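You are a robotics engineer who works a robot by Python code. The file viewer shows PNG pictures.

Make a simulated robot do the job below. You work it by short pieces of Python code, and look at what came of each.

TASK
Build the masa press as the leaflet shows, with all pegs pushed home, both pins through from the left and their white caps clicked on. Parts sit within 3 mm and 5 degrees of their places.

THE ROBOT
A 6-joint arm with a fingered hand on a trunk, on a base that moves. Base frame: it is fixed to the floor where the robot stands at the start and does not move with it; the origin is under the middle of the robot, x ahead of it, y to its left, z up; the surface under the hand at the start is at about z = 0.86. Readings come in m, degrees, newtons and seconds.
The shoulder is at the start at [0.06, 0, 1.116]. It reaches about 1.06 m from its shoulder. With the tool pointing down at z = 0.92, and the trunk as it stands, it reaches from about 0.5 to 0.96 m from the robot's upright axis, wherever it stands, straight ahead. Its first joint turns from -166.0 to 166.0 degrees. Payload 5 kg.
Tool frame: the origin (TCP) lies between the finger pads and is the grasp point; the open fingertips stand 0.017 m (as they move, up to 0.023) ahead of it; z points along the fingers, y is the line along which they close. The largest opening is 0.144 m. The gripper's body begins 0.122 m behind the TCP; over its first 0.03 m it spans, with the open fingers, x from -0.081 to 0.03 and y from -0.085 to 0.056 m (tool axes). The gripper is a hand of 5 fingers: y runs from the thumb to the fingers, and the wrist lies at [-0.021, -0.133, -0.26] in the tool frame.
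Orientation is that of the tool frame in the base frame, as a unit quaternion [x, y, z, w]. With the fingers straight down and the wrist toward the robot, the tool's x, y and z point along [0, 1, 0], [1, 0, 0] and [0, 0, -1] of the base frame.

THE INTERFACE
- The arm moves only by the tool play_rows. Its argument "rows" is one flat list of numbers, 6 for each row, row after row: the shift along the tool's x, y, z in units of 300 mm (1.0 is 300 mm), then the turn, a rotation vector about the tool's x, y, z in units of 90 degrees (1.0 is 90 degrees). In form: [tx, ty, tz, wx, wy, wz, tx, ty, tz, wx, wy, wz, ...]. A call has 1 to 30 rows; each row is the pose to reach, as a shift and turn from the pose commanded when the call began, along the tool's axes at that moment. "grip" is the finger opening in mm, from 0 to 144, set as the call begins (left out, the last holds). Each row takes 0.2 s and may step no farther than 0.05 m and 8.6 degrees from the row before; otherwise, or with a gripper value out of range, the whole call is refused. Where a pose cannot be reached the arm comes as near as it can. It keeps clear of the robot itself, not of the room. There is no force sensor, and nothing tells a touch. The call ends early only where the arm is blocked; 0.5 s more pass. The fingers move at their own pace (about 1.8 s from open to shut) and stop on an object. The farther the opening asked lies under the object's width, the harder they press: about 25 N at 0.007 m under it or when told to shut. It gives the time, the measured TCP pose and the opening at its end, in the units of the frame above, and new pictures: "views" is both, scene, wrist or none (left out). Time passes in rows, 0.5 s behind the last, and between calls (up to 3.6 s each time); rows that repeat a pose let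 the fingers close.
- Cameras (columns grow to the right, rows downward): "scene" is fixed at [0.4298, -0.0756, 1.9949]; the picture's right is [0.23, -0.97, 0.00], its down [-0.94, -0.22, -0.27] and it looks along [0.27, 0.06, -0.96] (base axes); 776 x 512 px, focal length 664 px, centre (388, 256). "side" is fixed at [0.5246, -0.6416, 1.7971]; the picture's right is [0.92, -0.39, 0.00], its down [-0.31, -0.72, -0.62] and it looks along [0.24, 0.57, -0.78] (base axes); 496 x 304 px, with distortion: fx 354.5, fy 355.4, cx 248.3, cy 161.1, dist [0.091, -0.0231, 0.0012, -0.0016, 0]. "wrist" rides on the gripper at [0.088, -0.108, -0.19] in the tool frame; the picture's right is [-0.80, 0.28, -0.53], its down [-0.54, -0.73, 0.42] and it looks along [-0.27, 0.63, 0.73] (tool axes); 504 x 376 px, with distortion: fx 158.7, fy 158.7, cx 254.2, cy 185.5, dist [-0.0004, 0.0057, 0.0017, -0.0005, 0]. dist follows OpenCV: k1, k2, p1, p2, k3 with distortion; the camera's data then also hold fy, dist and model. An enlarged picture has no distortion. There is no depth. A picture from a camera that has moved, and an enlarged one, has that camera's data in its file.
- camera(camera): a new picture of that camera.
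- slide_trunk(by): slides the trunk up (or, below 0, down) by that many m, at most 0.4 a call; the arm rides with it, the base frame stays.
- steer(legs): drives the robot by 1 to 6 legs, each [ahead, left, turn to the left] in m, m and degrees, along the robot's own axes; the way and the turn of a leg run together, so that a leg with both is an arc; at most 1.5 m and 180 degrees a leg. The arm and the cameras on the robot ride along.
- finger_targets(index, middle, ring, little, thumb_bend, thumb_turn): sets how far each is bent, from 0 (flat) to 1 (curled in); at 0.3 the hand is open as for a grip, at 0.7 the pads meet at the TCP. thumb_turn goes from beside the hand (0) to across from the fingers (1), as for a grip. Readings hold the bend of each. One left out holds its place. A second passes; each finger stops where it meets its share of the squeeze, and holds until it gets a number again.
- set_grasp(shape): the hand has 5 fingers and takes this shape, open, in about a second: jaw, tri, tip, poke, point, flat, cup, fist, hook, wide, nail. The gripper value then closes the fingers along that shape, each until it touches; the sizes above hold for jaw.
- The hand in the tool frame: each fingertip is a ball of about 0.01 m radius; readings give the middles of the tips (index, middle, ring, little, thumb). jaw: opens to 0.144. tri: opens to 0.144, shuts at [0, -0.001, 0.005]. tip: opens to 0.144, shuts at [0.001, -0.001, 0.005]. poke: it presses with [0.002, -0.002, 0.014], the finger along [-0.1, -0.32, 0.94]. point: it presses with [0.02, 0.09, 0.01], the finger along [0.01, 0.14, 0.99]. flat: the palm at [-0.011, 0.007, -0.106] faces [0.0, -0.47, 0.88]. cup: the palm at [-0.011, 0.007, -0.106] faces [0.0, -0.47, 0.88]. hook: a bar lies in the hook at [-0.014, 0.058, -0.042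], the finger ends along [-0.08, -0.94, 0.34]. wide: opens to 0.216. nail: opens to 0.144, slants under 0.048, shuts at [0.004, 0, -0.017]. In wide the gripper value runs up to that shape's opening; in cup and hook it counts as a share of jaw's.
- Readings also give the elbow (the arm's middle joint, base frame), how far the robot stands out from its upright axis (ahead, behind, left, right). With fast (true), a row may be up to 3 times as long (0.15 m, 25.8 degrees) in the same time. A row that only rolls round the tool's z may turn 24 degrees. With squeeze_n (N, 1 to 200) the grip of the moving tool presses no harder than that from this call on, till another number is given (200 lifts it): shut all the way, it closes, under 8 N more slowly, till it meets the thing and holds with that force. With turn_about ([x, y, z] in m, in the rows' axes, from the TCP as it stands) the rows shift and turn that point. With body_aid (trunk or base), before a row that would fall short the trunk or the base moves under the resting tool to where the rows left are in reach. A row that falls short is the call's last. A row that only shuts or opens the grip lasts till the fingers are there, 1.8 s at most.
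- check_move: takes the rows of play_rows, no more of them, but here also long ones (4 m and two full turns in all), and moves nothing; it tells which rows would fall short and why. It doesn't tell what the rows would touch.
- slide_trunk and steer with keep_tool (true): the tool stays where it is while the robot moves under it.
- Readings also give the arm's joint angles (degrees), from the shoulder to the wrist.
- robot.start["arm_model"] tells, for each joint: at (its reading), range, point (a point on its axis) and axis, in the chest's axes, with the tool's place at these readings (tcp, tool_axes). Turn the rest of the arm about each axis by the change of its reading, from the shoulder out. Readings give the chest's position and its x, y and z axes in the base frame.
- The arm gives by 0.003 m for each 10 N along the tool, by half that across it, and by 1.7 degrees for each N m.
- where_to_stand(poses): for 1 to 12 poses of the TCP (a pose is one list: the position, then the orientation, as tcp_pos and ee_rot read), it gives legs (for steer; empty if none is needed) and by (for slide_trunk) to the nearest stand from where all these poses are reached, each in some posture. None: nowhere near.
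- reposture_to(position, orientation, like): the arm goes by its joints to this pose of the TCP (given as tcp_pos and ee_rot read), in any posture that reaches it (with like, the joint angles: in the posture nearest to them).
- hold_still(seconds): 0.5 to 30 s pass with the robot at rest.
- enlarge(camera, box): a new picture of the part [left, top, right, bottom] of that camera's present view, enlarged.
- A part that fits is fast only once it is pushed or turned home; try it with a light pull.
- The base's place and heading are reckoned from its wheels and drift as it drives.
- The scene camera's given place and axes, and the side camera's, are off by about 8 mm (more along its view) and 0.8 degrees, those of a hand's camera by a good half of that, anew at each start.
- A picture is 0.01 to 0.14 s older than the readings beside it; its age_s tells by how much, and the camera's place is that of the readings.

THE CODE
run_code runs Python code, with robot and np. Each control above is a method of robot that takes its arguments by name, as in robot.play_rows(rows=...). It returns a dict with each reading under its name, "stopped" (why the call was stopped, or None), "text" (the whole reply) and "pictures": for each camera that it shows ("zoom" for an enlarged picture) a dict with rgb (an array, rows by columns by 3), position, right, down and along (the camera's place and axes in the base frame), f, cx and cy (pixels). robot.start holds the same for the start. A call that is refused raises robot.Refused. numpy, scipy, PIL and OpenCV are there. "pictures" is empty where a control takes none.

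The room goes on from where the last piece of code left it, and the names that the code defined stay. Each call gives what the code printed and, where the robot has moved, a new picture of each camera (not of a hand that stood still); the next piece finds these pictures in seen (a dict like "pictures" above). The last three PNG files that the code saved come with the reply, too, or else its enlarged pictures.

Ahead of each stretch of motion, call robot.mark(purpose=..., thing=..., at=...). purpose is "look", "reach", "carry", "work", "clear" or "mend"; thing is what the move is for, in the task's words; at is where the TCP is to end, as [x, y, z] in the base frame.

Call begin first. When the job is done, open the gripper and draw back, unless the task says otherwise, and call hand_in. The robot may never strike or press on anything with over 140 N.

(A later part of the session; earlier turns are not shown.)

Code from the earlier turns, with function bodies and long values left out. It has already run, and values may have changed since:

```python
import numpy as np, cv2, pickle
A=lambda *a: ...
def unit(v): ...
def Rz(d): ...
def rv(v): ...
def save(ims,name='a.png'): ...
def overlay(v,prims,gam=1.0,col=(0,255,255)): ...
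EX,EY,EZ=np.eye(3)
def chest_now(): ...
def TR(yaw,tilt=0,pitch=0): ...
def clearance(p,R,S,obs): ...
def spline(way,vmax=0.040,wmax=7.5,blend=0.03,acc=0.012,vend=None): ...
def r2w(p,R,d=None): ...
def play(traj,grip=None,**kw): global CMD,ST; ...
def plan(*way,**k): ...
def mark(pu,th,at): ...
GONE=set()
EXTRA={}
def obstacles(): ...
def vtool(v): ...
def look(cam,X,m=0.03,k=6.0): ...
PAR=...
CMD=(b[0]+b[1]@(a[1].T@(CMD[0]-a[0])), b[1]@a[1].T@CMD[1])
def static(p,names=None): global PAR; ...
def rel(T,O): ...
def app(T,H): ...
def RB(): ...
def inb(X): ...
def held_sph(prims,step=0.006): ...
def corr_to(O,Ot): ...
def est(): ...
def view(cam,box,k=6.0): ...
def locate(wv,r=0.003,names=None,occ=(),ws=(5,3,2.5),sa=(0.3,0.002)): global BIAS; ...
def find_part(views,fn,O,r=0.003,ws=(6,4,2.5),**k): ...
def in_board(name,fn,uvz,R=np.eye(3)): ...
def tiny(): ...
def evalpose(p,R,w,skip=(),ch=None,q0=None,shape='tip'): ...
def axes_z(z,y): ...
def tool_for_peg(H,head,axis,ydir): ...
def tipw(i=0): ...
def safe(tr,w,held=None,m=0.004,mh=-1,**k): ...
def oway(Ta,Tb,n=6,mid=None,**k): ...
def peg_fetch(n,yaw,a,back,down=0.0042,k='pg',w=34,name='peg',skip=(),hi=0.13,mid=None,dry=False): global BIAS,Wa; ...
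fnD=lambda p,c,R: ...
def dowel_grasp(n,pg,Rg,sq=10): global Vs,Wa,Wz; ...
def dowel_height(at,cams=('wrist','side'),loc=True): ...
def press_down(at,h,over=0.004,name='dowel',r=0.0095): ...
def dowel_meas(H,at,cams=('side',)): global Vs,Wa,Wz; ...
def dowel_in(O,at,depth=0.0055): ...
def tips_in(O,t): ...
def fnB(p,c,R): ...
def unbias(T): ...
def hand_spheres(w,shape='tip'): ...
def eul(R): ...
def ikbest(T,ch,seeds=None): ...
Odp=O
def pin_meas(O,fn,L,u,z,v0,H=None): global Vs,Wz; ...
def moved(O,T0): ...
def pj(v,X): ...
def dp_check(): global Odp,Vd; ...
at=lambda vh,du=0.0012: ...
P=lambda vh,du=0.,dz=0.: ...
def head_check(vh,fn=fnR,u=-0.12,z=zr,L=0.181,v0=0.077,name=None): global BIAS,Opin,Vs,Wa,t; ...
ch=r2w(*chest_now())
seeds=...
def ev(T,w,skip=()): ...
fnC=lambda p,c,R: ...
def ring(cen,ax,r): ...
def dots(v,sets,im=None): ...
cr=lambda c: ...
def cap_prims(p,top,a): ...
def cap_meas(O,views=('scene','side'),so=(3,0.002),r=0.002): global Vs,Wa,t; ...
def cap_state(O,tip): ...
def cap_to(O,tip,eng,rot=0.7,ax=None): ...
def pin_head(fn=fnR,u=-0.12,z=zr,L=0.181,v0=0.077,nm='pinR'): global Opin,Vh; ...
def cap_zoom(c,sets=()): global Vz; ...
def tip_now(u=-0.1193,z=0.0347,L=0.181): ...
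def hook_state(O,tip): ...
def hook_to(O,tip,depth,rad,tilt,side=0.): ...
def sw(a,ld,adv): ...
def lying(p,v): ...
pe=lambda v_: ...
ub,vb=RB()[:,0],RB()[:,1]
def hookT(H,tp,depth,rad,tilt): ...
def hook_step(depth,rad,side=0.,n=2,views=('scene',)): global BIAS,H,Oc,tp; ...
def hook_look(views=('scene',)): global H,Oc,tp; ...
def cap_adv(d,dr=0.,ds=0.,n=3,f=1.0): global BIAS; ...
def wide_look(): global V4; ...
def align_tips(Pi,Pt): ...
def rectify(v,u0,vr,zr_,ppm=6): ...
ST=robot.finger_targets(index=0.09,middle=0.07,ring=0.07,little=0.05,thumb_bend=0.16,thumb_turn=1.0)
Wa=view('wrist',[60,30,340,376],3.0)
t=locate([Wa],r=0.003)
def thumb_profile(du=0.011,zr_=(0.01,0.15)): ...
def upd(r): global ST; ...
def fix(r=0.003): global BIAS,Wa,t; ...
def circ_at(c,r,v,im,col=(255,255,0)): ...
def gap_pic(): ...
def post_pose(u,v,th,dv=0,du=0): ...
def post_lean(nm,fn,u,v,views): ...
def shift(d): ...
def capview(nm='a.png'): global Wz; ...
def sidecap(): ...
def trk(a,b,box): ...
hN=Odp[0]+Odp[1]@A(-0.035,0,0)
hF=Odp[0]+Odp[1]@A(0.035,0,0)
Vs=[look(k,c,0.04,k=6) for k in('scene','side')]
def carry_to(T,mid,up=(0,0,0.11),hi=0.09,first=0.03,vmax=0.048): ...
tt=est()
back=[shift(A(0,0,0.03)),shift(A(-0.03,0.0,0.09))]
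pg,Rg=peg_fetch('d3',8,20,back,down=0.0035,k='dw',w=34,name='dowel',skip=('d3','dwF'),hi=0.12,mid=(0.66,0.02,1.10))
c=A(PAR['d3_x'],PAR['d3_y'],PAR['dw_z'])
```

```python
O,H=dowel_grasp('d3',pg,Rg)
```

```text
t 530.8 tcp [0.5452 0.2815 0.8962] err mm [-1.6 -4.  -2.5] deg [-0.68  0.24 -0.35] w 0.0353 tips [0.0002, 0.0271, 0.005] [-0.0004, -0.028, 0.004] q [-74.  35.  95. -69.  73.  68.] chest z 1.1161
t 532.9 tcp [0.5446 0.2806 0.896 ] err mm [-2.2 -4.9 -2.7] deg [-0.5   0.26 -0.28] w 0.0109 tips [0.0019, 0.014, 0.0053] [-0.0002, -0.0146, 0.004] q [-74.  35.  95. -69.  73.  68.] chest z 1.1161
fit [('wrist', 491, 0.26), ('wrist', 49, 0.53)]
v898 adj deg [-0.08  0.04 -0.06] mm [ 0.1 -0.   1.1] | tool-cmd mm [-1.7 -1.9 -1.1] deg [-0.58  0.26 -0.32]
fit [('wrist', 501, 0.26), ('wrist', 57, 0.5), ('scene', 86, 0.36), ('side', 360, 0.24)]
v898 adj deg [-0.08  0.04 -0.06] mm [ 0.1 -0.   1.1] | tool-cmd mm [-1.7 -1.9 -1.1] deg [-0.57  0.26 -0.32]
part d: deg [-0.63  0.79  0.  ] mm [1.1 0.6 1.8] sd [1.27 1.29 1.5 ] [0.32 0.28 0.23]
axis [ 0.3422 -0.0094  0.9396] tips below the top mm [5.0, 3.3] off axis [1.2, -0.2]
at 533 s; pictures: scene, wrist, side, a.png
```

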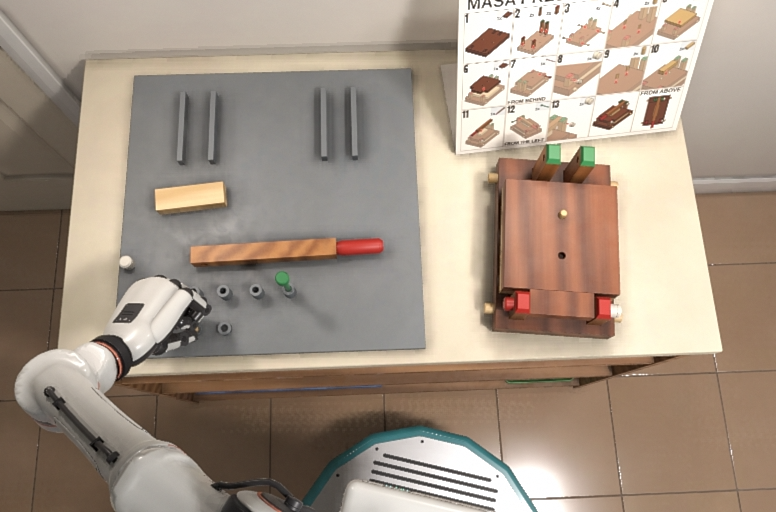

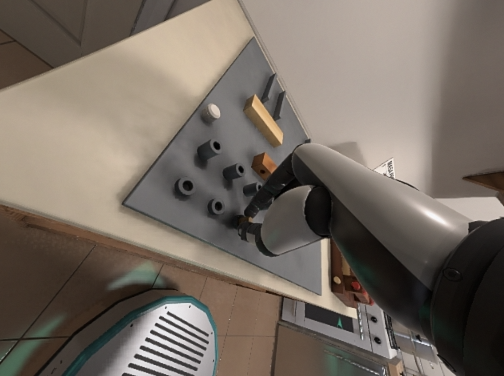

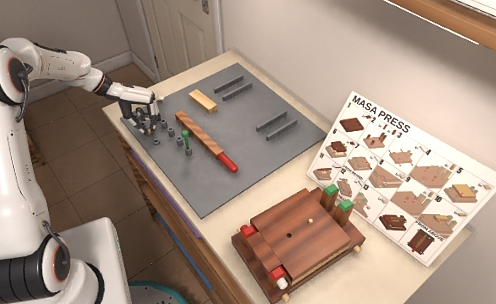

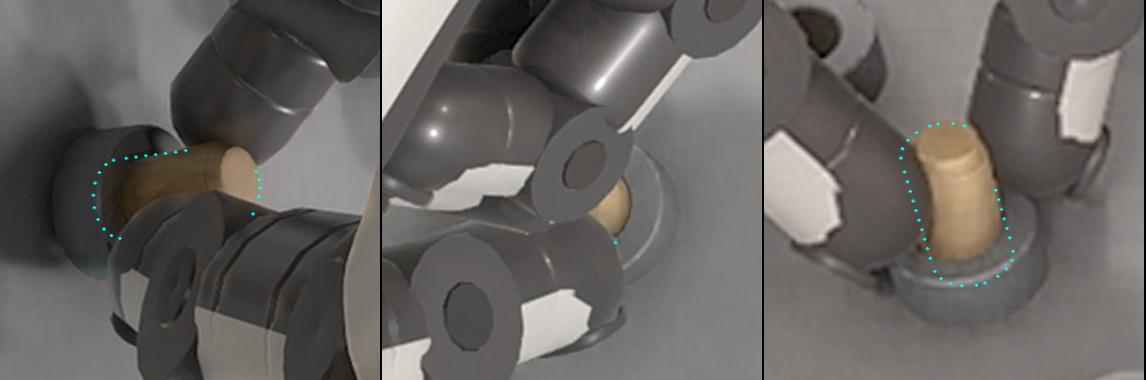

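```python
ax=unit(-EZ-vb*np.radians(3.5))
T=tool_for_peg(H,hN+[0,0,0.006]-ax*PAR['dw_L']-vb*0.001,ax,Rz(-50)@EX)
Bp=(A(-0.002,-0.003,0.004),rv(np.radians(A(-0.7,0.3,0))))
Tc=(T[0]-Bp[0],Bp[1].T@T[1])
tr=carry_to(Tc,mid=(0.65,-0.0,1.09),hi=0.07)
r=safe(tr,0.012,held=None,m=0.002)
mark('carry','dowel',Tc[0]); play(tr); BIAS=Bp
O,H=dowel_meas(H,hN,cams=('side','scene'))
```

```text
rows 21 | hand [('holders', 10, 0), ('dpB', 14, 20), ('mat', 18, 0), ('table', 28, 0)] | held [] | ik bad [] | q end [-10.  21. 105. -73.  72.  64.] max dq [6. 5. 4. 0. 4. 5.] min|q5| 72.0
t 538.2 tcp [ 0.7915 -0.2887  0.9783] err mm [-2.8 -2.1  2.3] deg [-0.79  0.6  -0.19] w 0.0087 tips [0.0012, 0.015, 0.0051] [-0.0004, -0.0131, 0.0039] q [-10.  21. 106. -74.  73.  63.] chest z 1.1151
fit [('wrist', 477, 0.48), ('wrist', 14, 0.62)]
v902 adj deg [-0.12  0.17  0.12] mm [ 0.6 -0.1  0.3] | tool-cmd mm [-1.4 -3.1  4.3] deg [-0.82  0.47  0.12]
fit [('wrist', 498, 0.47), ('wrist', 42, 0.38), ('side', 108, 0.71), ('scene', 44, 0.53)]
v902 adj deg [-0.13  0.18  0.12] mm [ 0.6 -0.1  0.3] | tool-cmd mm [-1.4 -3.1  4.3] deg [-0.83  0.47  0.12]
part d: deg [ 0.34  0.6  -0.03] mm [ 0.1 -0.3  0.2] sd [0.66 0.59 2.99] [0.15 0.15 0.14]
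foot - hole mm (board axes) [ 0.  -1.   5.7] tilt deg [-3.2  0.3]
at 538 s; pictures: scene, wrist, side, a.png
```

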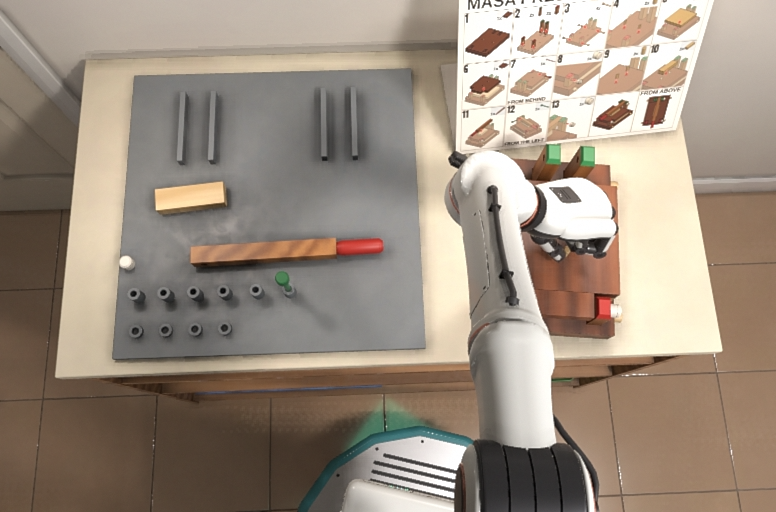

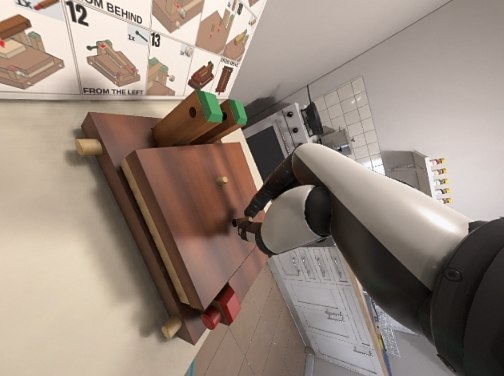

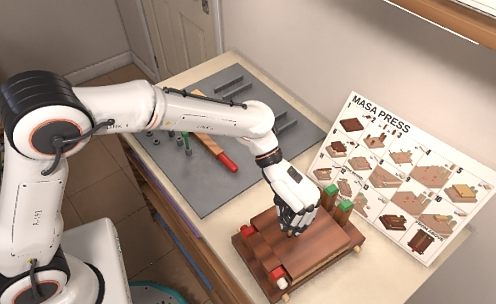

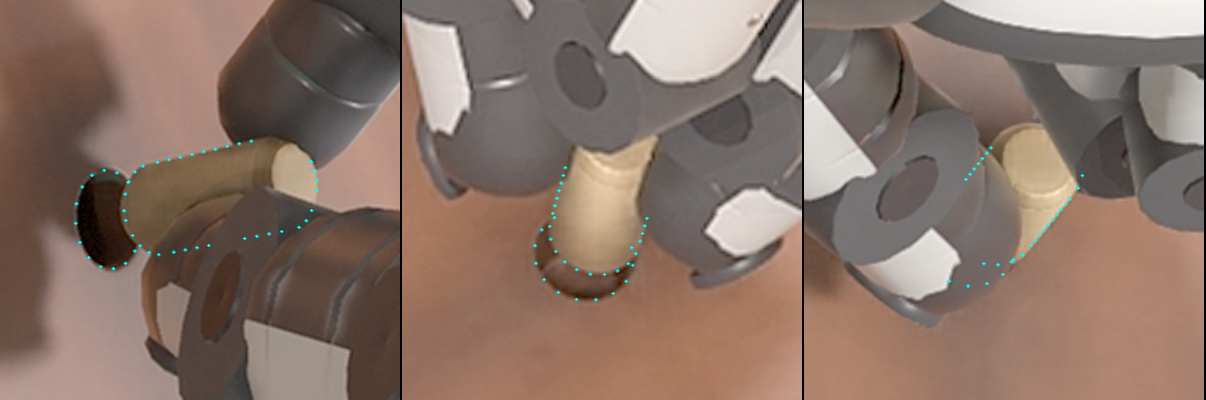

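```python
dowel_in(O,hN,depth=0.0065); fix(); O,H2=dowel_meas(H,hN,cams=('side','scene'))
```

```text
t 539.7 tcp [ 0.7909 -0.2885  0.9668] err mm [-1.9 -2.7  2.9] deg [-0.66  0.34 -0.3 ] w 0.0087 tips [0.0012, 0.015, 0.0051] [-0.0004, -0.0131, 0.0039] q [-10.  20. 109. -75.  70.  70.] chest z 1.1152
fit [('wrist', 453, 0.5)]
v906 adj deg [-0.   -0.13 -0.09] mm [-0.4  0.1  0.6] | tool-cmd mm [-1.8 -3.   4.9] deg [-0.82  0.34  0.03]
tips board [[-29.0, -10.0, 65.4], [-28.3, 21.0, 150.7], [-47.5, 15.8, 167.3], [-59.0, 9.6, 179.5], [-44.4, 13.6, 64.3]] bias [-1.8 -3.   4.9]
fit [('wrist', 452, 0.5), ('wrist', 9, 0.18)]
v907 adj deg [-0.04 -0.01  0.  ] mm [0.  0.  0.1] | tool-cmd mm [-1.8 -3.   5. ] deg [-0.86  0.33  0.03]
fit [('wrist', 463, 0.49), ('wrist', 25, 0.17), ('side', 82, 0.69), ('scene', 39, 0.59)]
v907 adj deg [-0.04 -0.01  0.01] mm [0.  0.  0.1] | tool-cmd mm [-1.8 -3.   5. ] deg [-0.86  0.33  0.04]
part d: deg [-1.98  2.29 -0.  ] mm [0.3 0.2 0.4] sd [1.53 0.93 3.  ] [0.16 0.28 0.24]
foot - hole mm (board axes) [ 0.1  0.3 -5.7] tilt deg [1.  0.8]
at 540 s; pictures: scene, wrist, side, a.png
```

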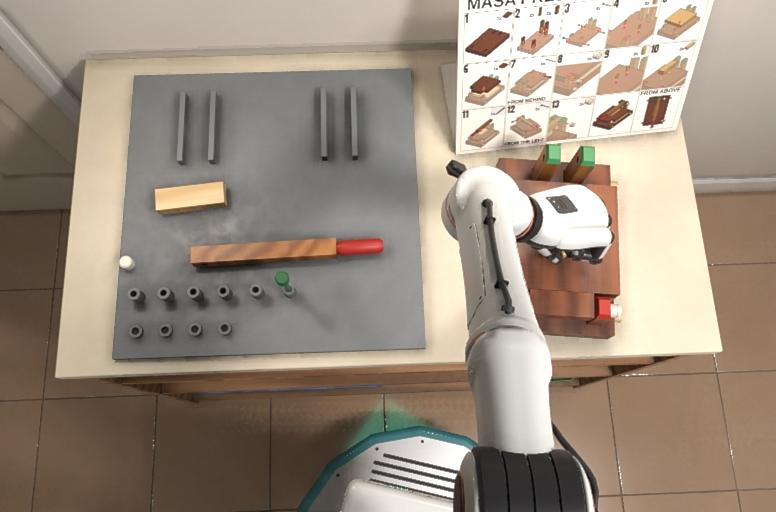

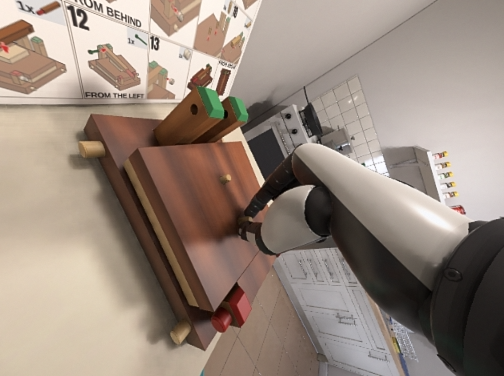

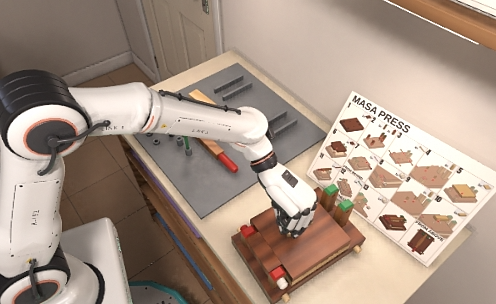

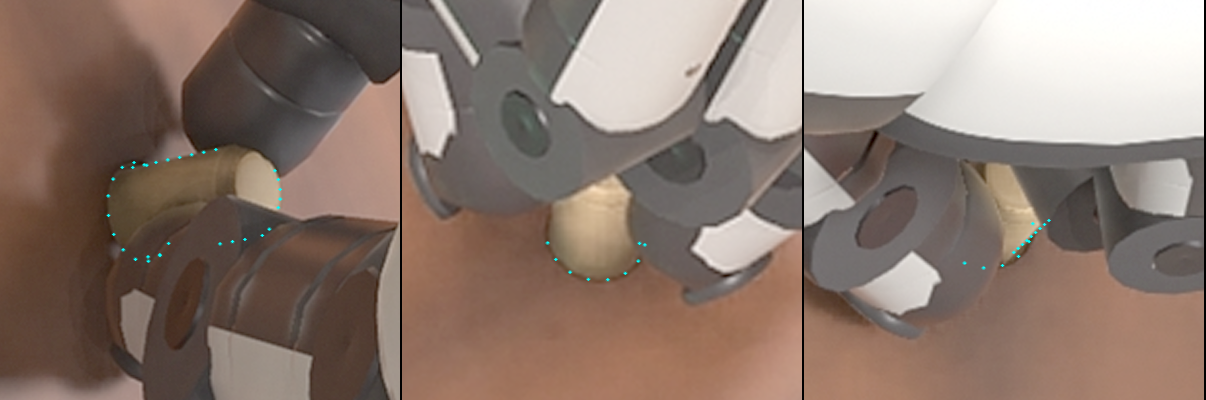

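```python
mark('clear','dowel',CMD[0]+[0,0,0.002])
play([shift(A(0,0,0.001)),shift(A(0,0,0.002))],grip=24); fix(); h=dowel_height(hN,cams=('wrist','side'))
if h<0.016:
    press_down(hN,h,over=0.003); upd(ST); fix()
    save([look(k,hN+[0,0,0.015],0.03,k=6).around(hN+[0,0,0.015],0.03,420).rgb for k in('wrist','side')],'b.png')
```

```text
t 541.4 tcp [ 0.7908 -0.2889  0.9693] err mm [-2.  -3.1  3.4] deg [-0.66  0.34 -0.3 ] w 0.0274 tips [0.0009, 0.0222, 0.0059] [-0.0007, -0.0273, 0.0042] q [-10.  20. 109. -75.  70.  70.] chest z 1.1151
fit [('wrist', 463, 0.44)]
v911 adj deg [0.08 0.   0.01] mm [-0.4  0.7 -0.7] | tool-cmd mm [-2.2 -2.3  4.4] deg [-0.78  0.34  0.04]
tips board [[-26.0, -15.7, 66.8], [-33.0, 19.5, 138.9], [-52.3, 16.1, 155.2], [-62.6, 11.8, 170.9], [-52.1, 26.3, 64.2]] bias [-2.2 -2.3  4.4]
fit [('wrist', 463, 0.49), ('wrist', 14, 0.66)]
v914 adj deg [-0.01 -0.01 -0.  ] mm [-0.  0.  0.] | tool-cmd mm [-2.2 -2.3  4.4] deg [-0.79  0.33  0.04]
[ 3.  1.  4.  5.  9. 14. 14.  8.  2. -0. -3. -3. -2. -1. -2. -5. -5. -4. -5. -4. -6. -6. -5.]
fit [('wrist', 35, 0.28), ('side', 92, 0.61)]
v912 adj deg [-0. -0.  0.] mm [ 0.1 -0.   0. ] | tool-cmd mm [-2.1 -2.3  4.4] deg [-0.78  0.34  0.04]
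part d: deg [-0.01  0.15 -0.  ] mm [ 0.1 -0.2  0.1] sd [1.69 1.1  2.  ] [0.21 0.39 0.31]
top over the hole mm [ 0.  -0.2 13.5]
t 543.0 tcp [ 0.7797 -0.2757  0.973 ] err mm [-1.1 -3.9  6. ] deg [-0.94  0.12 -0.24] w 0.0247 tips [0.0011, 0.0236, 0.0065] [0.0014, -0.0238, 0.0042] q [-12.  18. 111. -75.  71.  71.] chest z 1.1153
bend [0.62, 0.93, 0.95, 0.96, 0.63, 1.0] w 0.0247 stopped None
tips tool [[1.1, 23.6, 6.5], [-12.7, -5.8, -68.8], [-36.2, -10.7, -78.4], [-51.0, -11.9, -88.3], [1.4, -23.8, 4.2]]
tips board [[-34.9, -1.3, 67.4], [-43.4, 36.2, 139.9], [-63.1, 32.0, 156.2], [-73.6, 28.7, 170.2], [-58.3, 40.0, 65.0]] sep 47.5
fit [('wrist', 479, 0.46)]
v915 adj deg [-0.13 -0.2   0.01] mm [ 1.1 -0.8  2.4] | tool-cmd mm [-1.1 -3.1  6.7] deg [-0.92  0.13  0.05]
tips board [[-34.0, -2.3, 69.9], [-42.7, 35.4, 142.2], [-62.4, 31.2, 158.4], [-73.0, 28.0, 172.5], [-57.3, 39.0, 67.2]] bias [-1.1 -3.1  6.7]
at 543 s; pictures: scene, wrist, side, a.png, b.png
```

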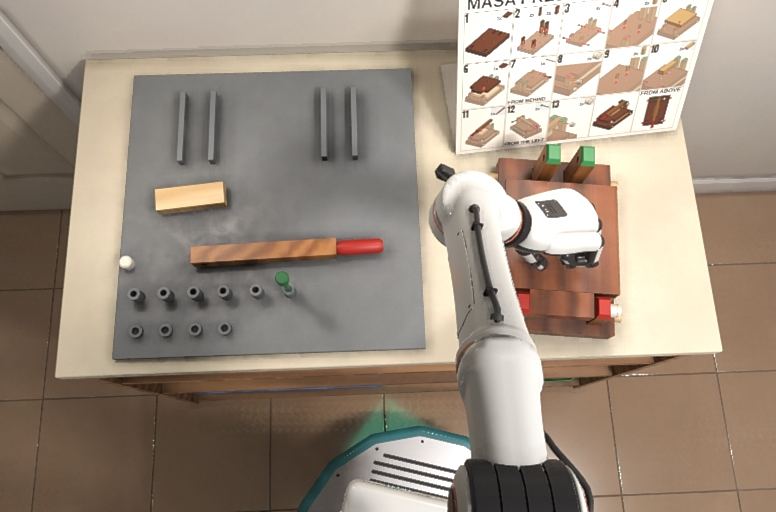

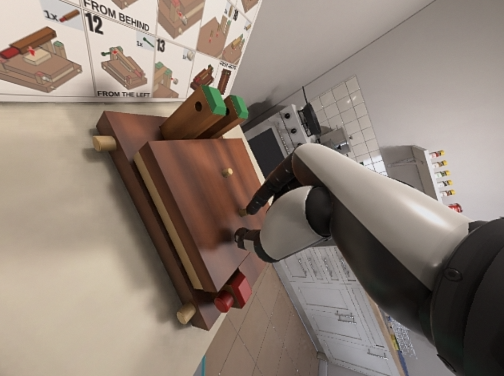

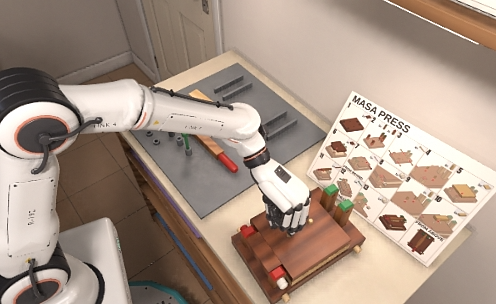

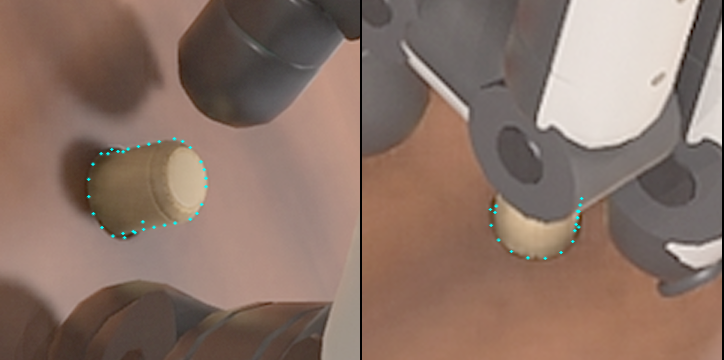

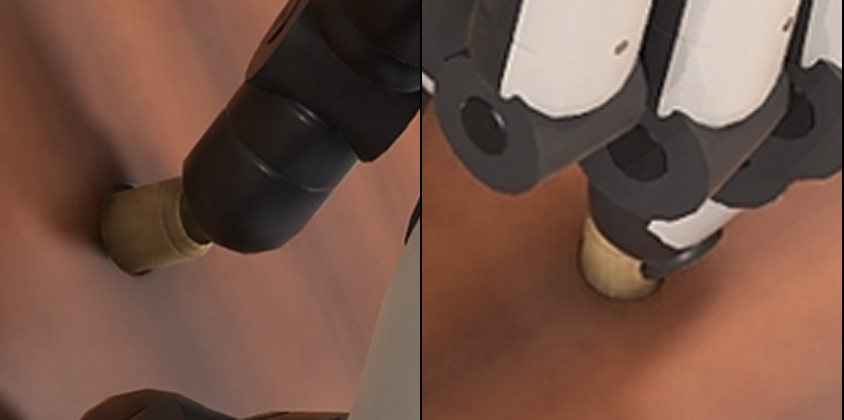

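```python
in_board('dwN',fnD,inb(hN)+[0,0,0.013],axes_z(-EZ,EX))
for s in('tip','tri','jaw'):
    try:
        S=hand_spheres(0.04,s); print(s,np.shape(S)); S=np.asarray(S); print((S[S[:,2]>-0.03]*1000).round(0))
    except Exception as e: print(s,e)
Ok=(A(PAR['k_x'],PAR['k_y'],PAR['k_z1']),Rz(PAR['k_yaw']))
print([type(p).__name__ for p in fnB(PAR,*Ok)],[vars(p) for p in fnB(PAR,*Ok)])
Vk=[look(k,Ok[0],0.09,k=6) for k in('scene','side')]
save([overlay(v,static(PAR),0.8) for v in Vk],'a.png')
```

```text
## blk_prims (p, c, R)
## lev_prims (p, c, R)
## check (traj, w, held=None, skip=(), shape='tip', frm=None, chest=None, q0=None, quiet=False)
tip (120, 4)
[[  0. -30.   4.  10.]
 [  0. -33.  -4.  10.]
 [  0. -36. -12.  11.]
 [  0. -39. -20.  11.]
 [  0. -39. -20.  11.]
 [  0. -42. -28.  12.]
 [  1.  30.   5.  10.]
 [  3.  35.  -6.  10.]
 [  4.  41. -16.  10.]
 [  4.  41. -16.  10.]
 [  6.  45. -23.  11.]]
tri (119, 4)
[[  0. -30.   4.  10.]
 [  0. -33.  -5.  11.]
 [  0. -37. -13.  12.]
 [  0. -40. -22.  12.]
 [ 13.  30.   5.  10.]
 [ 13.  38.  -3.  10.]
 [ 13.  47. -11.  11.]
 [ 13.  47. -11.  11.]
 [ 13.  50. -19.  11.]
 [ 14.  52. -27.  11.]
 [-12.  30.   5.  10.]
 [-12.  37.  -0.  10.]
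 [-12.  44.  -6.  11.]
 [-12.  52. -11.  11.]
 [-12.  52. -11.  11.]
 [-12.  55. -19.  11.]
 [-12.  58. -26.  11.]]
jaw (117, 4)
[[  0. -30.   4.  10.]
 [  0. -33.  -4.  10.]
 [  0. -36. -12.  11.]
 [  0. -39. -20.  11.]
 [  0. -39. -20.  11.]
 [  0. -42. -28.  12.]
 [  9.  30.   5.  10.]
 [ 10.  35.  -6.  10.]
 [ 11.  41. -16.  10.]
 [ 11.  41. -16.  10.]
 [ 11.  45. -23.  11.]
 [-16.  30.   6.  10.]
 [-15.  35.  -5.  10.]
 [-14.  41. -15.  10.]
 [-14.  41. -15.  10.]
 [-14.  45. -22.  11.]
 [-13.  49. -30.  11.]
 [-39.  30.   0.  10.]
 [-38.  35. -10.  10.]
 [-38.  41. -21.  10.]
 [-38.  41. -21.  10.]
 [-38.  45. -28.  11.]
 [-61.  30. -20.  10.]]
['Box'] [{'c': array([0.7687, 0.3584, 0.8819]), 'R': array([[ 0.9382, -0.3461,  0.    ],
       [ 0.3461,  0.9382,  0.    ],
       [ 0.    ,  0.    ,  1.    ]]), 'h': array([0.06  , 0.0198, 0.0117]), 'n': 9, 'skip': (), 'edges': True}]
at 543 s; pictures: a.png
```

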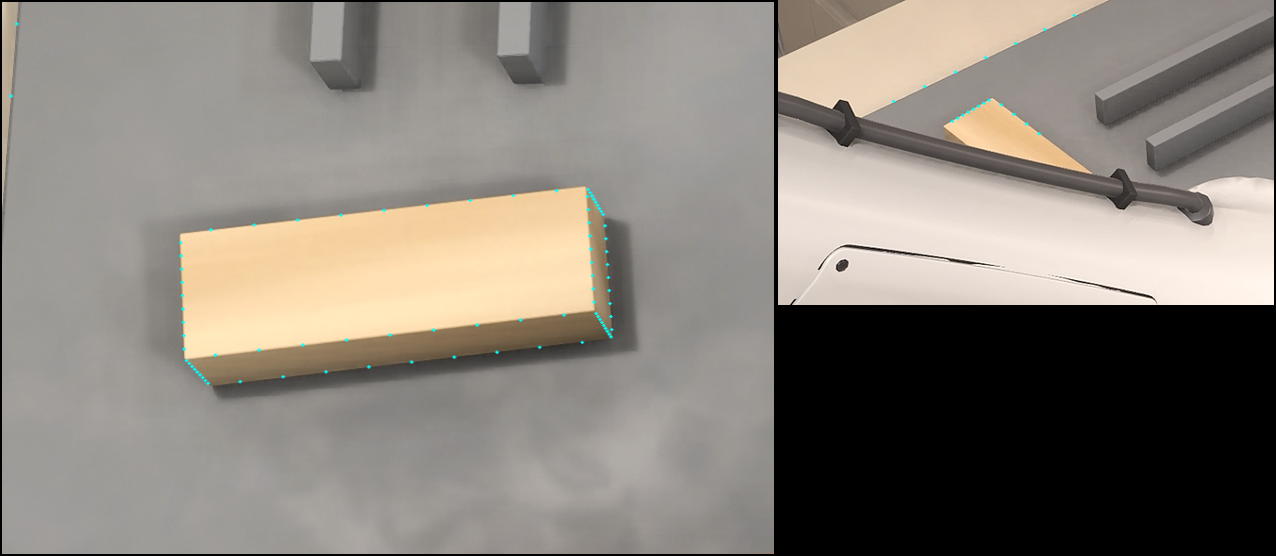

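```python
def ev2(T,w,skip=(),shape='tri'):
    b=ikbest(T,ch,seeds)
    if b is None: return 'no ik'
    return 'm%d '%b[0]+evalpose(T[0],T[1],w,skip=skip,q0=b[1],shape=shape)
ch=r2w(*chest_now())
Ok=(A(PAR['k_x'],PAR['k_y'],PAR['k_z1']),Rz(PAR['k_yaw']+90))
Okt=((hN+hF)/2+[0,0,PAR['k_H']+0.0004],Rz(np.degrees(np.arctan2(*(hF-hN)[[1,0]]))))
print(Okt)
for tilt,pitch in((0,0),(0,10),(0,-10),(5,0)):
    R=TR(PAR['k_yaw'],tilt,pitch); Tp_=(Ok[0]-[0,0,0.0035],R); Hk=rel(Tp_,Ok); Tq=(Okt[1]@Ok[1].T@(Tp_[0]-Ok[0])+Okt[0],Okt[1]@Ok[1].T@R)
    print(tilt,pitch,R[:,2].round(2),'\n  ',ev2(Tp_,0.056,skip=('blk',)),'\n  ',ev2(Tq,0.056,skip=('dwN','dwF')))
print([(k,[ (p.c,p.h) for p in EXTRA[k](PAR)]) for k in('railR','railL')])
```

```text
(array([ 0.8262, -0.2858,  0.9713]), array([[ 0.9873, -0.1591,  0.    ],
       [ 0.1591,  0.9873,  0.    ],
       [ 0.    ,  0.    ,  1.    ]]))
0 0 [ 0.  0. -1.] 
   m54 [-52  46  75 -47  36  50] ok hand mat 5 arm gpin 161 
   m56 [ -7  24 100 -63  73  90] ok hand dpB 5 arm postGL 211
0 10 [-0.16 -0.06 -0.98] 
   m59 [-50  52  62 -32  51  28] ok hand mat -1 arm gpin 178 
   m58 [ -2  23  99 -51  70  80] ok hand dpB -1 arm postGL 214
0 -10 [ 0.16  0.06 -0.98] 
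   m44 [-54  43  85 119 -30 -81] ok hand mat -1 arm gpin 134 
   m55 [-11  26 101 -75  79  98] ok hand dpB 0 arm dpB 206
5 0 [ 0.03 -0.08 -1.  ] 
   m64 [-53  48  72 -51  43  48] ok hand mat 3 arm gpin 172 
   m61 [ -7  27  95 -64  80  83] ok hand dpB 4 arm postGL 202
[('railR', [(array([0.911 , 0.3614, 0.8812]), array([0.0695, 0.005 , 0.011 ]))]), ('railL', [(array([0.8963, 0.4162, 0.8812]), array([0.0695, 0.005 , 0.011 ]))])]
at 543 s; pictures: none, as the robot has not moved
```

```python
Tk=(Ok[0]-[0,0,0.0035],TR(PAR['k_yaw'],0,0))
way=oway(shift(A(-0.01,0.02,0.10)),(Tk[0]+[0,0,0.10],Tk[1]),mid=(0.78,0.05,1.08))
T1=way[0]
tr=spline([CMD,shift(A(0,0,0.035)),T1],vmax=0.035,acc=0.012,blend=0.02)
mark('clear','dowel',T1[0]); play(tr); upd(robot.set_grasp(shape='tri'))
Th=(Tk[0]+[0,0,0.032],Tk[1])
tr=plan(*(way[1:]+[Th]),vmax=0.048,wmax=8.2,blend=0.025); r=safe(tr,0.058,m=0.003,shape='tri')
mark('reach','light block',Tk[0]); play(tr,grip=58,squeeze_n=200); BIAS=(np.zeros(3),np.eye(3)); fix(0.006); tiny()
```

```text
t 544.6 tcp [ 0.7704 -0.2546  1.0722] err mm [-0.3 -2.8  5.2] deg [-0.71  0.2  -0.16] w 0.0247 tips [0.0009, 0.0217, 0.0054] [0.0014, -0.0238, 0.0042] q [-15.  10. 106. -74.  83.  57.] chest z 1.1151
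bend [0.32, 0.32, 0.95, 0.96, 0.32, 0.98] w 0.1358 stopped None
tips tool [[11.6, 77.5, 4.6], [-13.2, 78.4, 6.4], [-36.2, -10.7, -78.4], [-51.0, -11.9, -88.3], [-0.5, -80.7, 3.6]]
tips board [[-4.1, -21.8, 173.6], [-24.6, -34.2, 180.1], [-69.1, 52.6, 258.4], [-79.6, 49.3, 272.5], [-94.4, 108.3, 162.8]] sep 158.7
rows 19 | hand [('blk', 21, 18), ('railL', 30, 18), ('railR', 33, 18), ('mat', 37, 18)] | held [] | ik bad [] | q end [-52.  44.  74. -45.  39.  46.] max dq [4. 4. 4. 2. 4. 3.] min|q5| 39.0
t 550.0 tcp [0.7679 0.3549 0.9196] err mm [-0.8 -3.5 -2.5] deg [-0.63  0.3   0.07] w 0.0572 tips [0.012, 0.0392, 0.0062] [-0.0004, -0.0398, 0.0042] q [-51.  43.  76. -45.  39.  46.] chest z 1.1166
fit [('wrist', 218, 0.21)]
v920 adj deg [-0.25 -0.02  0.11] mm [1.4 1.4 0.6] | tool-cmd mm [ 0.5 -2.1 -1.9] deg [-0.88  0.28  0.17]
tips board [[81.7, 663.0, 13.7], [86.2, 639.8, 14.7], [43.8, 608.6, 98.8], [44.3, 591.5, 109.0], [6.7, 635.5, 16.6]] bias [ 0.5 -2.1 -1.9]
at 550 s; pictures: scene, wrist, side
```

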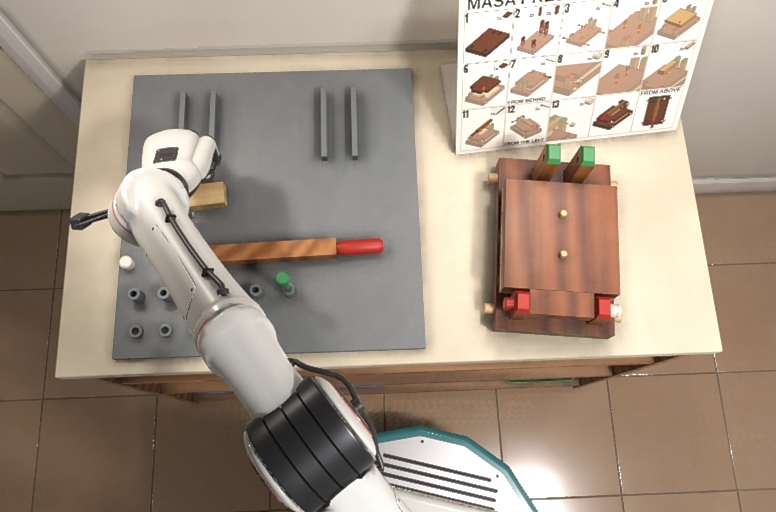

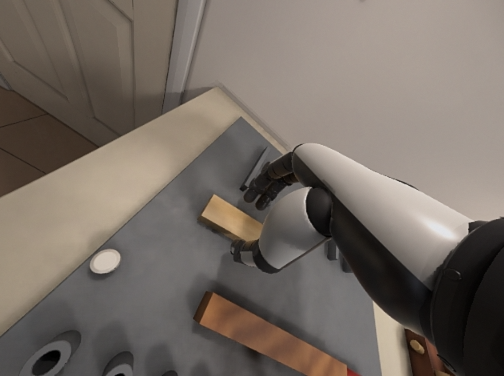

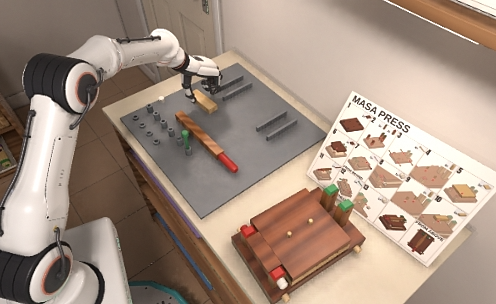

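```python
Tg=unbias((Ok[0]-[0,0,0.0025],Tk[1])); play(plan(Tg,vmax=0.012)); fix(); tips_in(Ok,est())
play([CMD],grip=20,squeeze_n=16); GONE.add('blk')
def blk_meas(O,cams=('scene','side'),r=0.002,so=(2,0.002),sz=0.075):
    global Wa,Vs,t,BIAS
    Wa=view('wrist',[60,30,340,340],3.0); Vs=[look(k,O[0],0.085,k=6) for k in cams]
    t=locate([Wa],r=0.004,occ=fnB(PAR,*O)); BIAS=(t[0]-CMD[0],t[1]@CMD[1].T)
    O=find_part([Wa]+Vs,fnB,O,r=r,ws=(5,3,2.5),so=so,piv=O[0]); t=vtool(Wa); BIAS=(t[0]-CMD[0],t[1]@CMD[1].T); H=rel(t,O)
    print('block - goal mm',np.round((O[0]-Okt[0])@RB()*1000,1),eul(Okt[1].T@O[1])); tips_in(O,t)
    save([overlay(v.around(O[0]-[0,0,0.012],sz,560),static(PAR)+fnB(PAR,*O),0.8) for v in [Wa]+Vs],'a.png'); return O,H
O,Hk=blk_meas(Ok)
```

```text
t 551.6 tcp [0.7666 0.3568 0.8903] err mm [-1.6 -3.7 -2.6] deg [-0.84  0.54 -0.01] w 0.0572 tips [0.012, 0.0392, 0.0062] [-0.0004, -0.0398, 0.0042] q [-52.  45.  77. -47.  36.  51.] chest z 1.1166
fit [('wrist', 206, 0.2)]
v921 adj deg [-0.1   0.18 -0.21] mm [-0.8  0.2 -0.4] | tool-cmd mm [-0.3 -1.9 -2.2] deg [-0.98  0.46 -0.03]
tips board [[80.9, 665.3, -15.4], [85.3, 642.1, -14.7], [42.3, 610.2, 68.8], [42.7, 592.9, 78.8], [5.7, 638.4, -13.1]] bias [-0.3 -1.9 -2.2]
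tips in part [[12.3, -38.5, -9.2], [-11.3, -38.3, -8.5], [-34.4, 10.0, 75.0], [-51.5, 12.9, 85.0], [0.2, 40.5, -6.9]]
t 552.9 tcp [0.7668 0.3565 0.8903] err mm [-1.4 -4.  -2.6] deg [-0.84  0.54 -0.01] w 0.0351 tips [0.0128, 0.0264, 0.0056] [0.0, -0.0289, 0.0037] q [-52.  45.  77. -47.  36.  51.] chest z 1.1166
fit [('wrist', 153, 0.26)]
v922 adj deg [-0.06  0.23  0.  ] mm [ 0.3 -0.4 -0.4] | tool-cmd mm [-0.  -2.3 -2.7] deg [-1.04  0.69 -0.03]
coarse [-2.  -0.3 -0.3]
fit [('wrist', 199, 0.2), ('scene', 42, 0.28), ('side', 155, 0.31)]
v922 adj deg [-0.06  0.13 -0.  ] mm [ 0.3 -0.4 -0.2] | tool-cmd mm [-0.  -2.3 -2.5] deg [-1.04  0.6  -0.03]
part d: deg [-0.04  0.57 -0.39] mm [-0.  -0.3  0.6] sd [0.2  0.39 0.12] [0.12 0.1  0.22]
block - goal mm [ 44.6 644.8 -77.5] [100.71  -0.16   0.55]
tips in part [[12.8, -27.9, -8.9], [-12.3, -28.2, -7.4], [-34.8, 8.7, 81.5], [-50.4, 8.4, 90.5], [-0.2, 27.4, -7.2]]
at 553 s; pictures: scene, wrist, side, a.png
```

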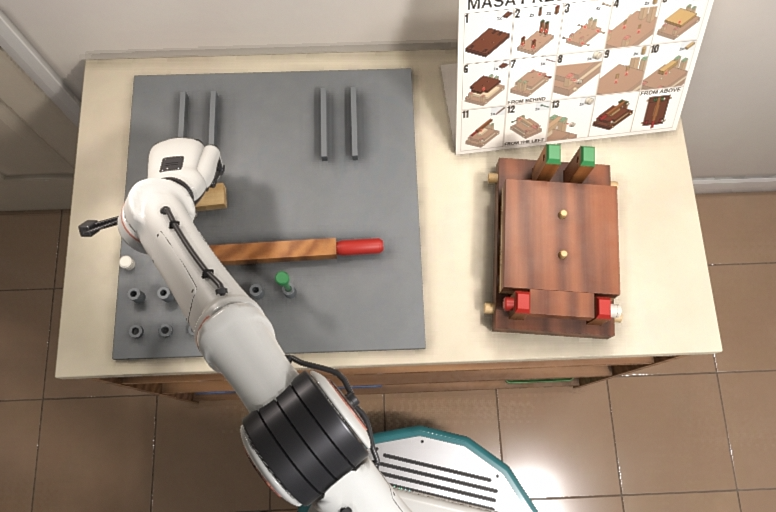

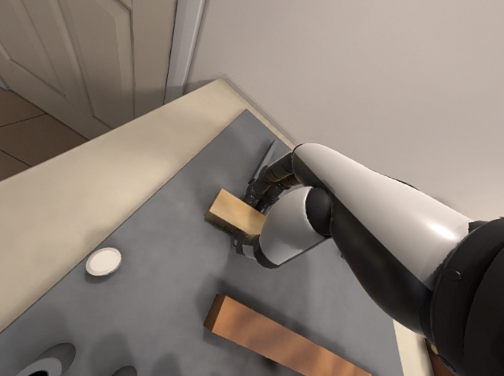

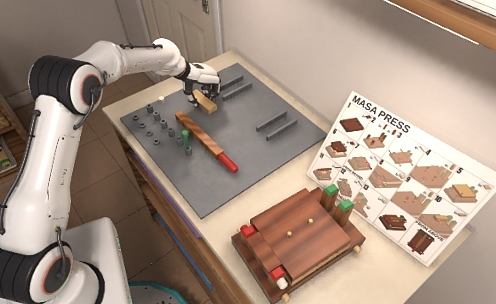

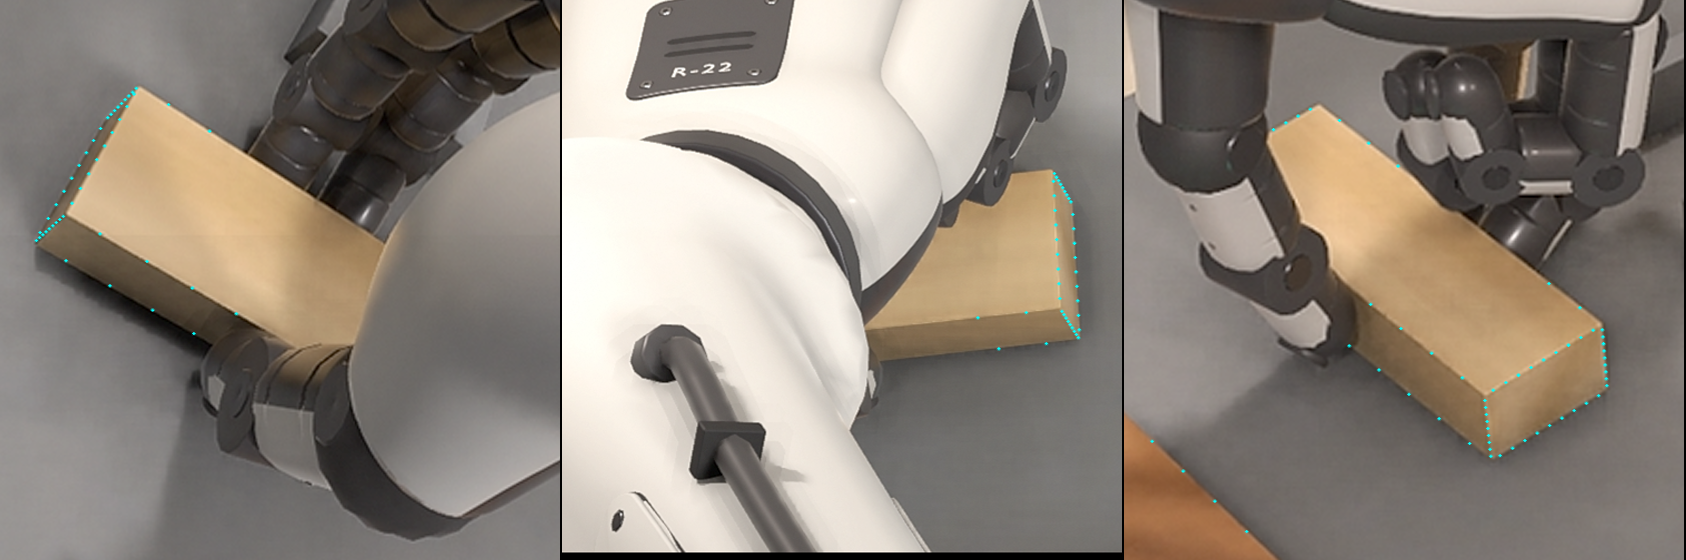

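```python
dp_check()
hN=Odp[0]+Odp[1]@A(-0.035,0,0); hF=Odp[0]+Odp[1]@A(0.035,0,0)
for h_ in(hN,hF): dowel_height(h_,cams=('side','scene'),loc=False)
Okt=((hN+hF)/2+[0,0,PAR['k_H']+0.0004],Rz(np.degrees(np.arctan2(*(hF-hN)[[1,0]]))))
def tool_at(H,Og): R=Og[1]@H[1].T; return Og[0]-R@H[0],R
T=tool_at(Hk,(Okt[0]+[0,0,0.020],Okt[1])); Bp=(A(-0.002,-0.003,0.004),rv(np.radians(A(-0.8,0.3,0))))
Tc=(T[0]-Bp[0],Bp[1].T@T[1])
tr=carry_to(Tc,mid=(0.79,0.03,1.07),up=(0,-0.01,0.11),hi=0.07,first=0.035)
r=safe(tr,0.036,held=held_sph(fnB(PAR,*Hk)),m=0.002,shape='tri')
mark('carry','light block',Tc[0]); play(tr); BIAS=Bp
O,Hk=blk_meas(app(est(),Hk))
```

```text
fit [('scene', 700, 0.55), ('side', 771, 0.51)]
base moved mm/deg [ 0.02 -0.04 -0.04]
part d: deg [-0.01  0.13  0.04] mm [-0.  -0.  -0.6] sd [0.1  0.07 0.02] [0.04 0.04 0.12]
DP [-0.9  0.8 47.6] [-0.    0.11 -0.15]
[21. 22. 26. 28. 30. 30. 27. 22. 21. 18. 15. 13. 11.  9.  7.  5.  3.  0.  0. -1. -1. -1. -1.]
fit [('side', 158, 0.46), ('scene', 193, 0.49)]
part d: deg [0.37 0.69 0.  ] mm [-0.1 -0.4  0.3] sd [1.19 1.38 2.  ] [0.19 0.15 0.31]
top over the hole mm [-0.2 -0.3 12.5]
[19. 20. 22. 24. 29. 32. 30. 27. 24. 22. 17. 14. 10.  7.  5.  3.  1.  0.  0. -0.  0. -1. -2.]
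fit [('side', 193, 0.53), ('scene', 170, 0.42)]
part d: deg [0.1  0.21 0.  ] mm [ 0.1 -0.4 -0. ] sd [1.15 1.44 2.  ] [0.2  0.15 0.3 ]
top over the hole mm [ 0.  -0.4 13.4]
rows 21 | hand [('mat', 12, 0), ('railL', 19, 0), ('dpB', 21, 20), ('table', 22, 0)] | held [('dwN', 3, 20), ('dwF', 3, 20), ('mat', 6, 0), ('dpB', 16, 20)] | ik bad [] | q end [ -6.  22.  99. -62.  74.  88.] max dq [4. 5. 5. 2. 4. 4.] min|q5| 36.0
t 557.5 tcp [ 0.8284 -0.2881  0.9873] err mm [-0.3 -3.8  3.6] deg [-0.49  0.59  0.23] w 0.0344 tips [0.0128, 0.0264, 0.0056] [0.0, -0.0289, 0.0037] q [ -6.  22.  99. -63.  75.  87.] chest z 1.1163
fit [('wrist', 475, 0.47)]
v931 adj deg [0.28 0.36 0.36] mm [1.2 0.8 1. ] | tool-cmd mm [-0.8 -2.2  5. ] deg [-0.52  0.66  0.36]
fit [('wrist', 512, 0.43), ('scene', 4, 0.13), ('side', 82, 0.2)]
v931 adj deg [0.29 0.35 0.36] mm [1.1 0.8 1. ] | tool-cmd mm [-0.9 -2.2  5. ] deg [-0.52  0.64  0.37]
part d: deg [0.42 0.65 0.28] mm [-0.1  0.1  0.4] sd [0.51 0.3  0.14] [0.08 0.15 0.28]
block - goal mm [ 1.3  0.2 20.4] [0.29 0.58 0.52]
tips in part [[12.8, -27.6, -8.2], [-12.7, -28.6, -7.5], [-36.1, 6.2, 90.0], [-53.4, 5.8, 96.7], [-0.3, 27.7, -6.6]]
at 558 s; pictures: scene, wrist, side, a.png
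```

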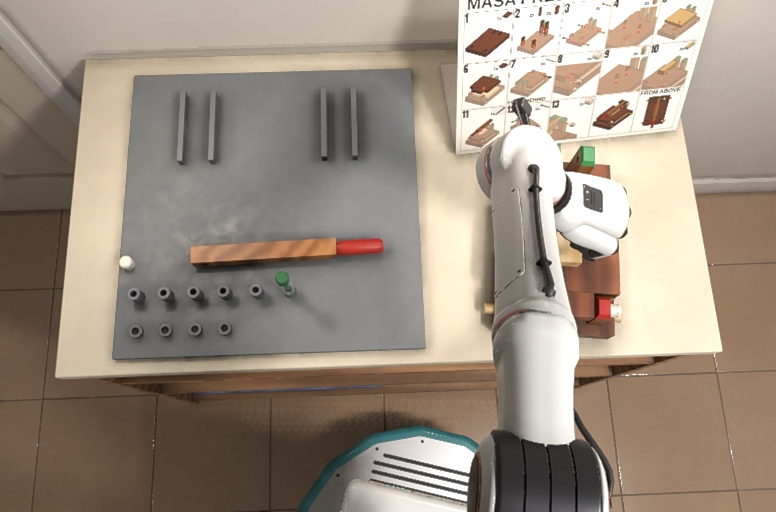

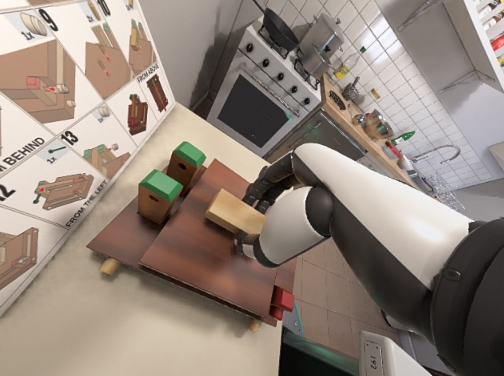

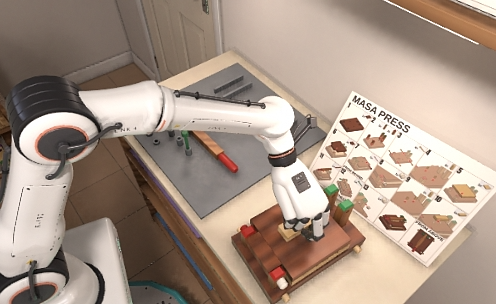

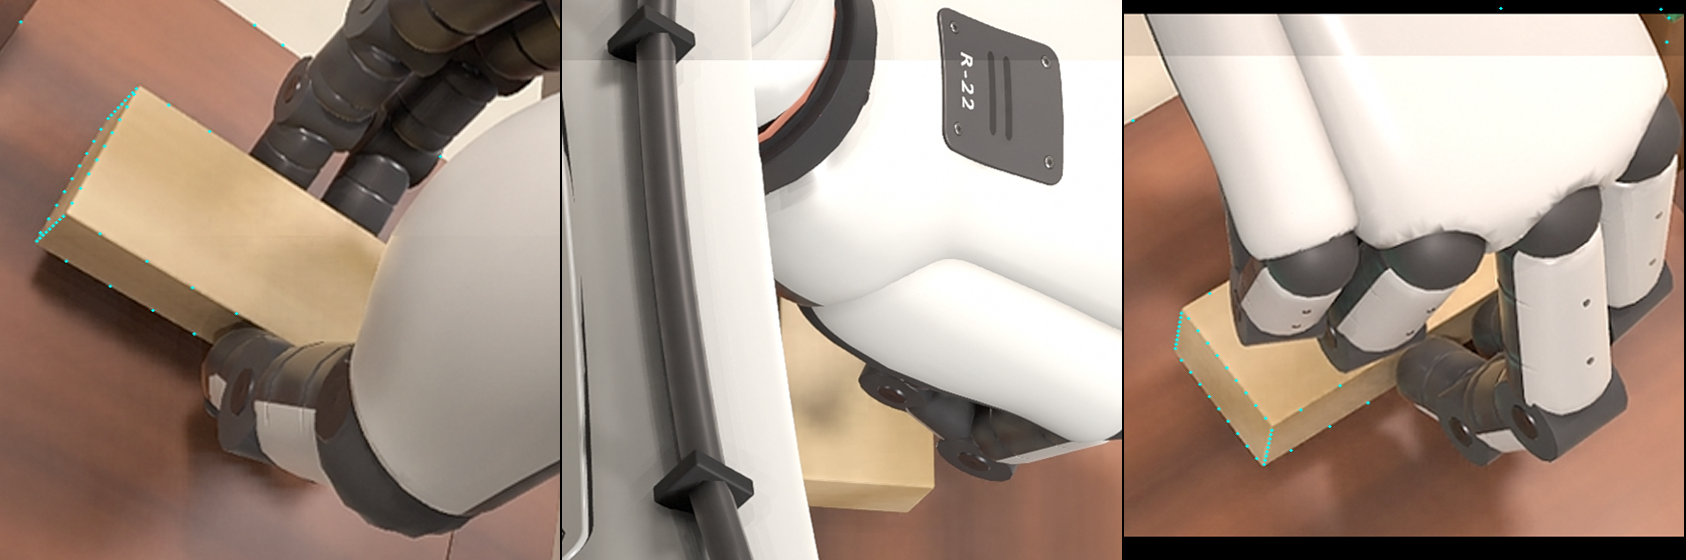

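```python
Og=(Okt[0]-vb*0.0003,Okt[1])
T1=corr_to(O,(Og[0]+[0,0,0.0155],Og[1])); play([((CMD[0]+T1[0])/2,T1[1]),T1]); O,Hk=blk_meas(app(est(),Hk))
```

```text
t 558.2 tcp [ 0.8268 -0.2885  0.9823] err mm [-0.7 -3.4  3.5] deg [-0.37  0.65 -0.08] w 0.0344 tips [0.0128, 0.0264, 0.0056] [0.0, -0.0289, 0.0037] q [ -6.  22. 100. -64.  74.  89.] chest z 1.1163
fit [('wrist', 475, 0.42)]
v934 adj deg [ 0.    0.08 -0.28] mm [-0.4 -0.3 -1.2] | tool-cmd mm [-1.2 -2.5  3.8] deg [-0.51  0.72  0.08]
fit [('wrist', 512, 0.39), ('scene', 11, 0.28), ('side', 82, 0.27)]
v934 adj deg [-0.    0.08 -0.28] mm [-0.4 -0.3 -1.2] | tool-cmd mm [-1.2 -2.5  3.8] deg [-0.52  0.72  0.08]
part d: deg [-0.1   0.16 -0.32] mm [-0.1  0.  -1.2] sd [0.53 0.29 0.14] [0.08 0.15 0.29]
block - goal mm [-0.4 -0.6 14.3] [-0.3   0.17 -0.08]
tips in part [[12.8, -27.5, -8.2], [-12.7, -28.5, -7.6], [-36.2, 6.0, 89.9], [-53.5, 5.7, 96.6], [-0.3, 27.7, -6.6]]
at 558 s; pictures: scene, wrist, side, a.png
```

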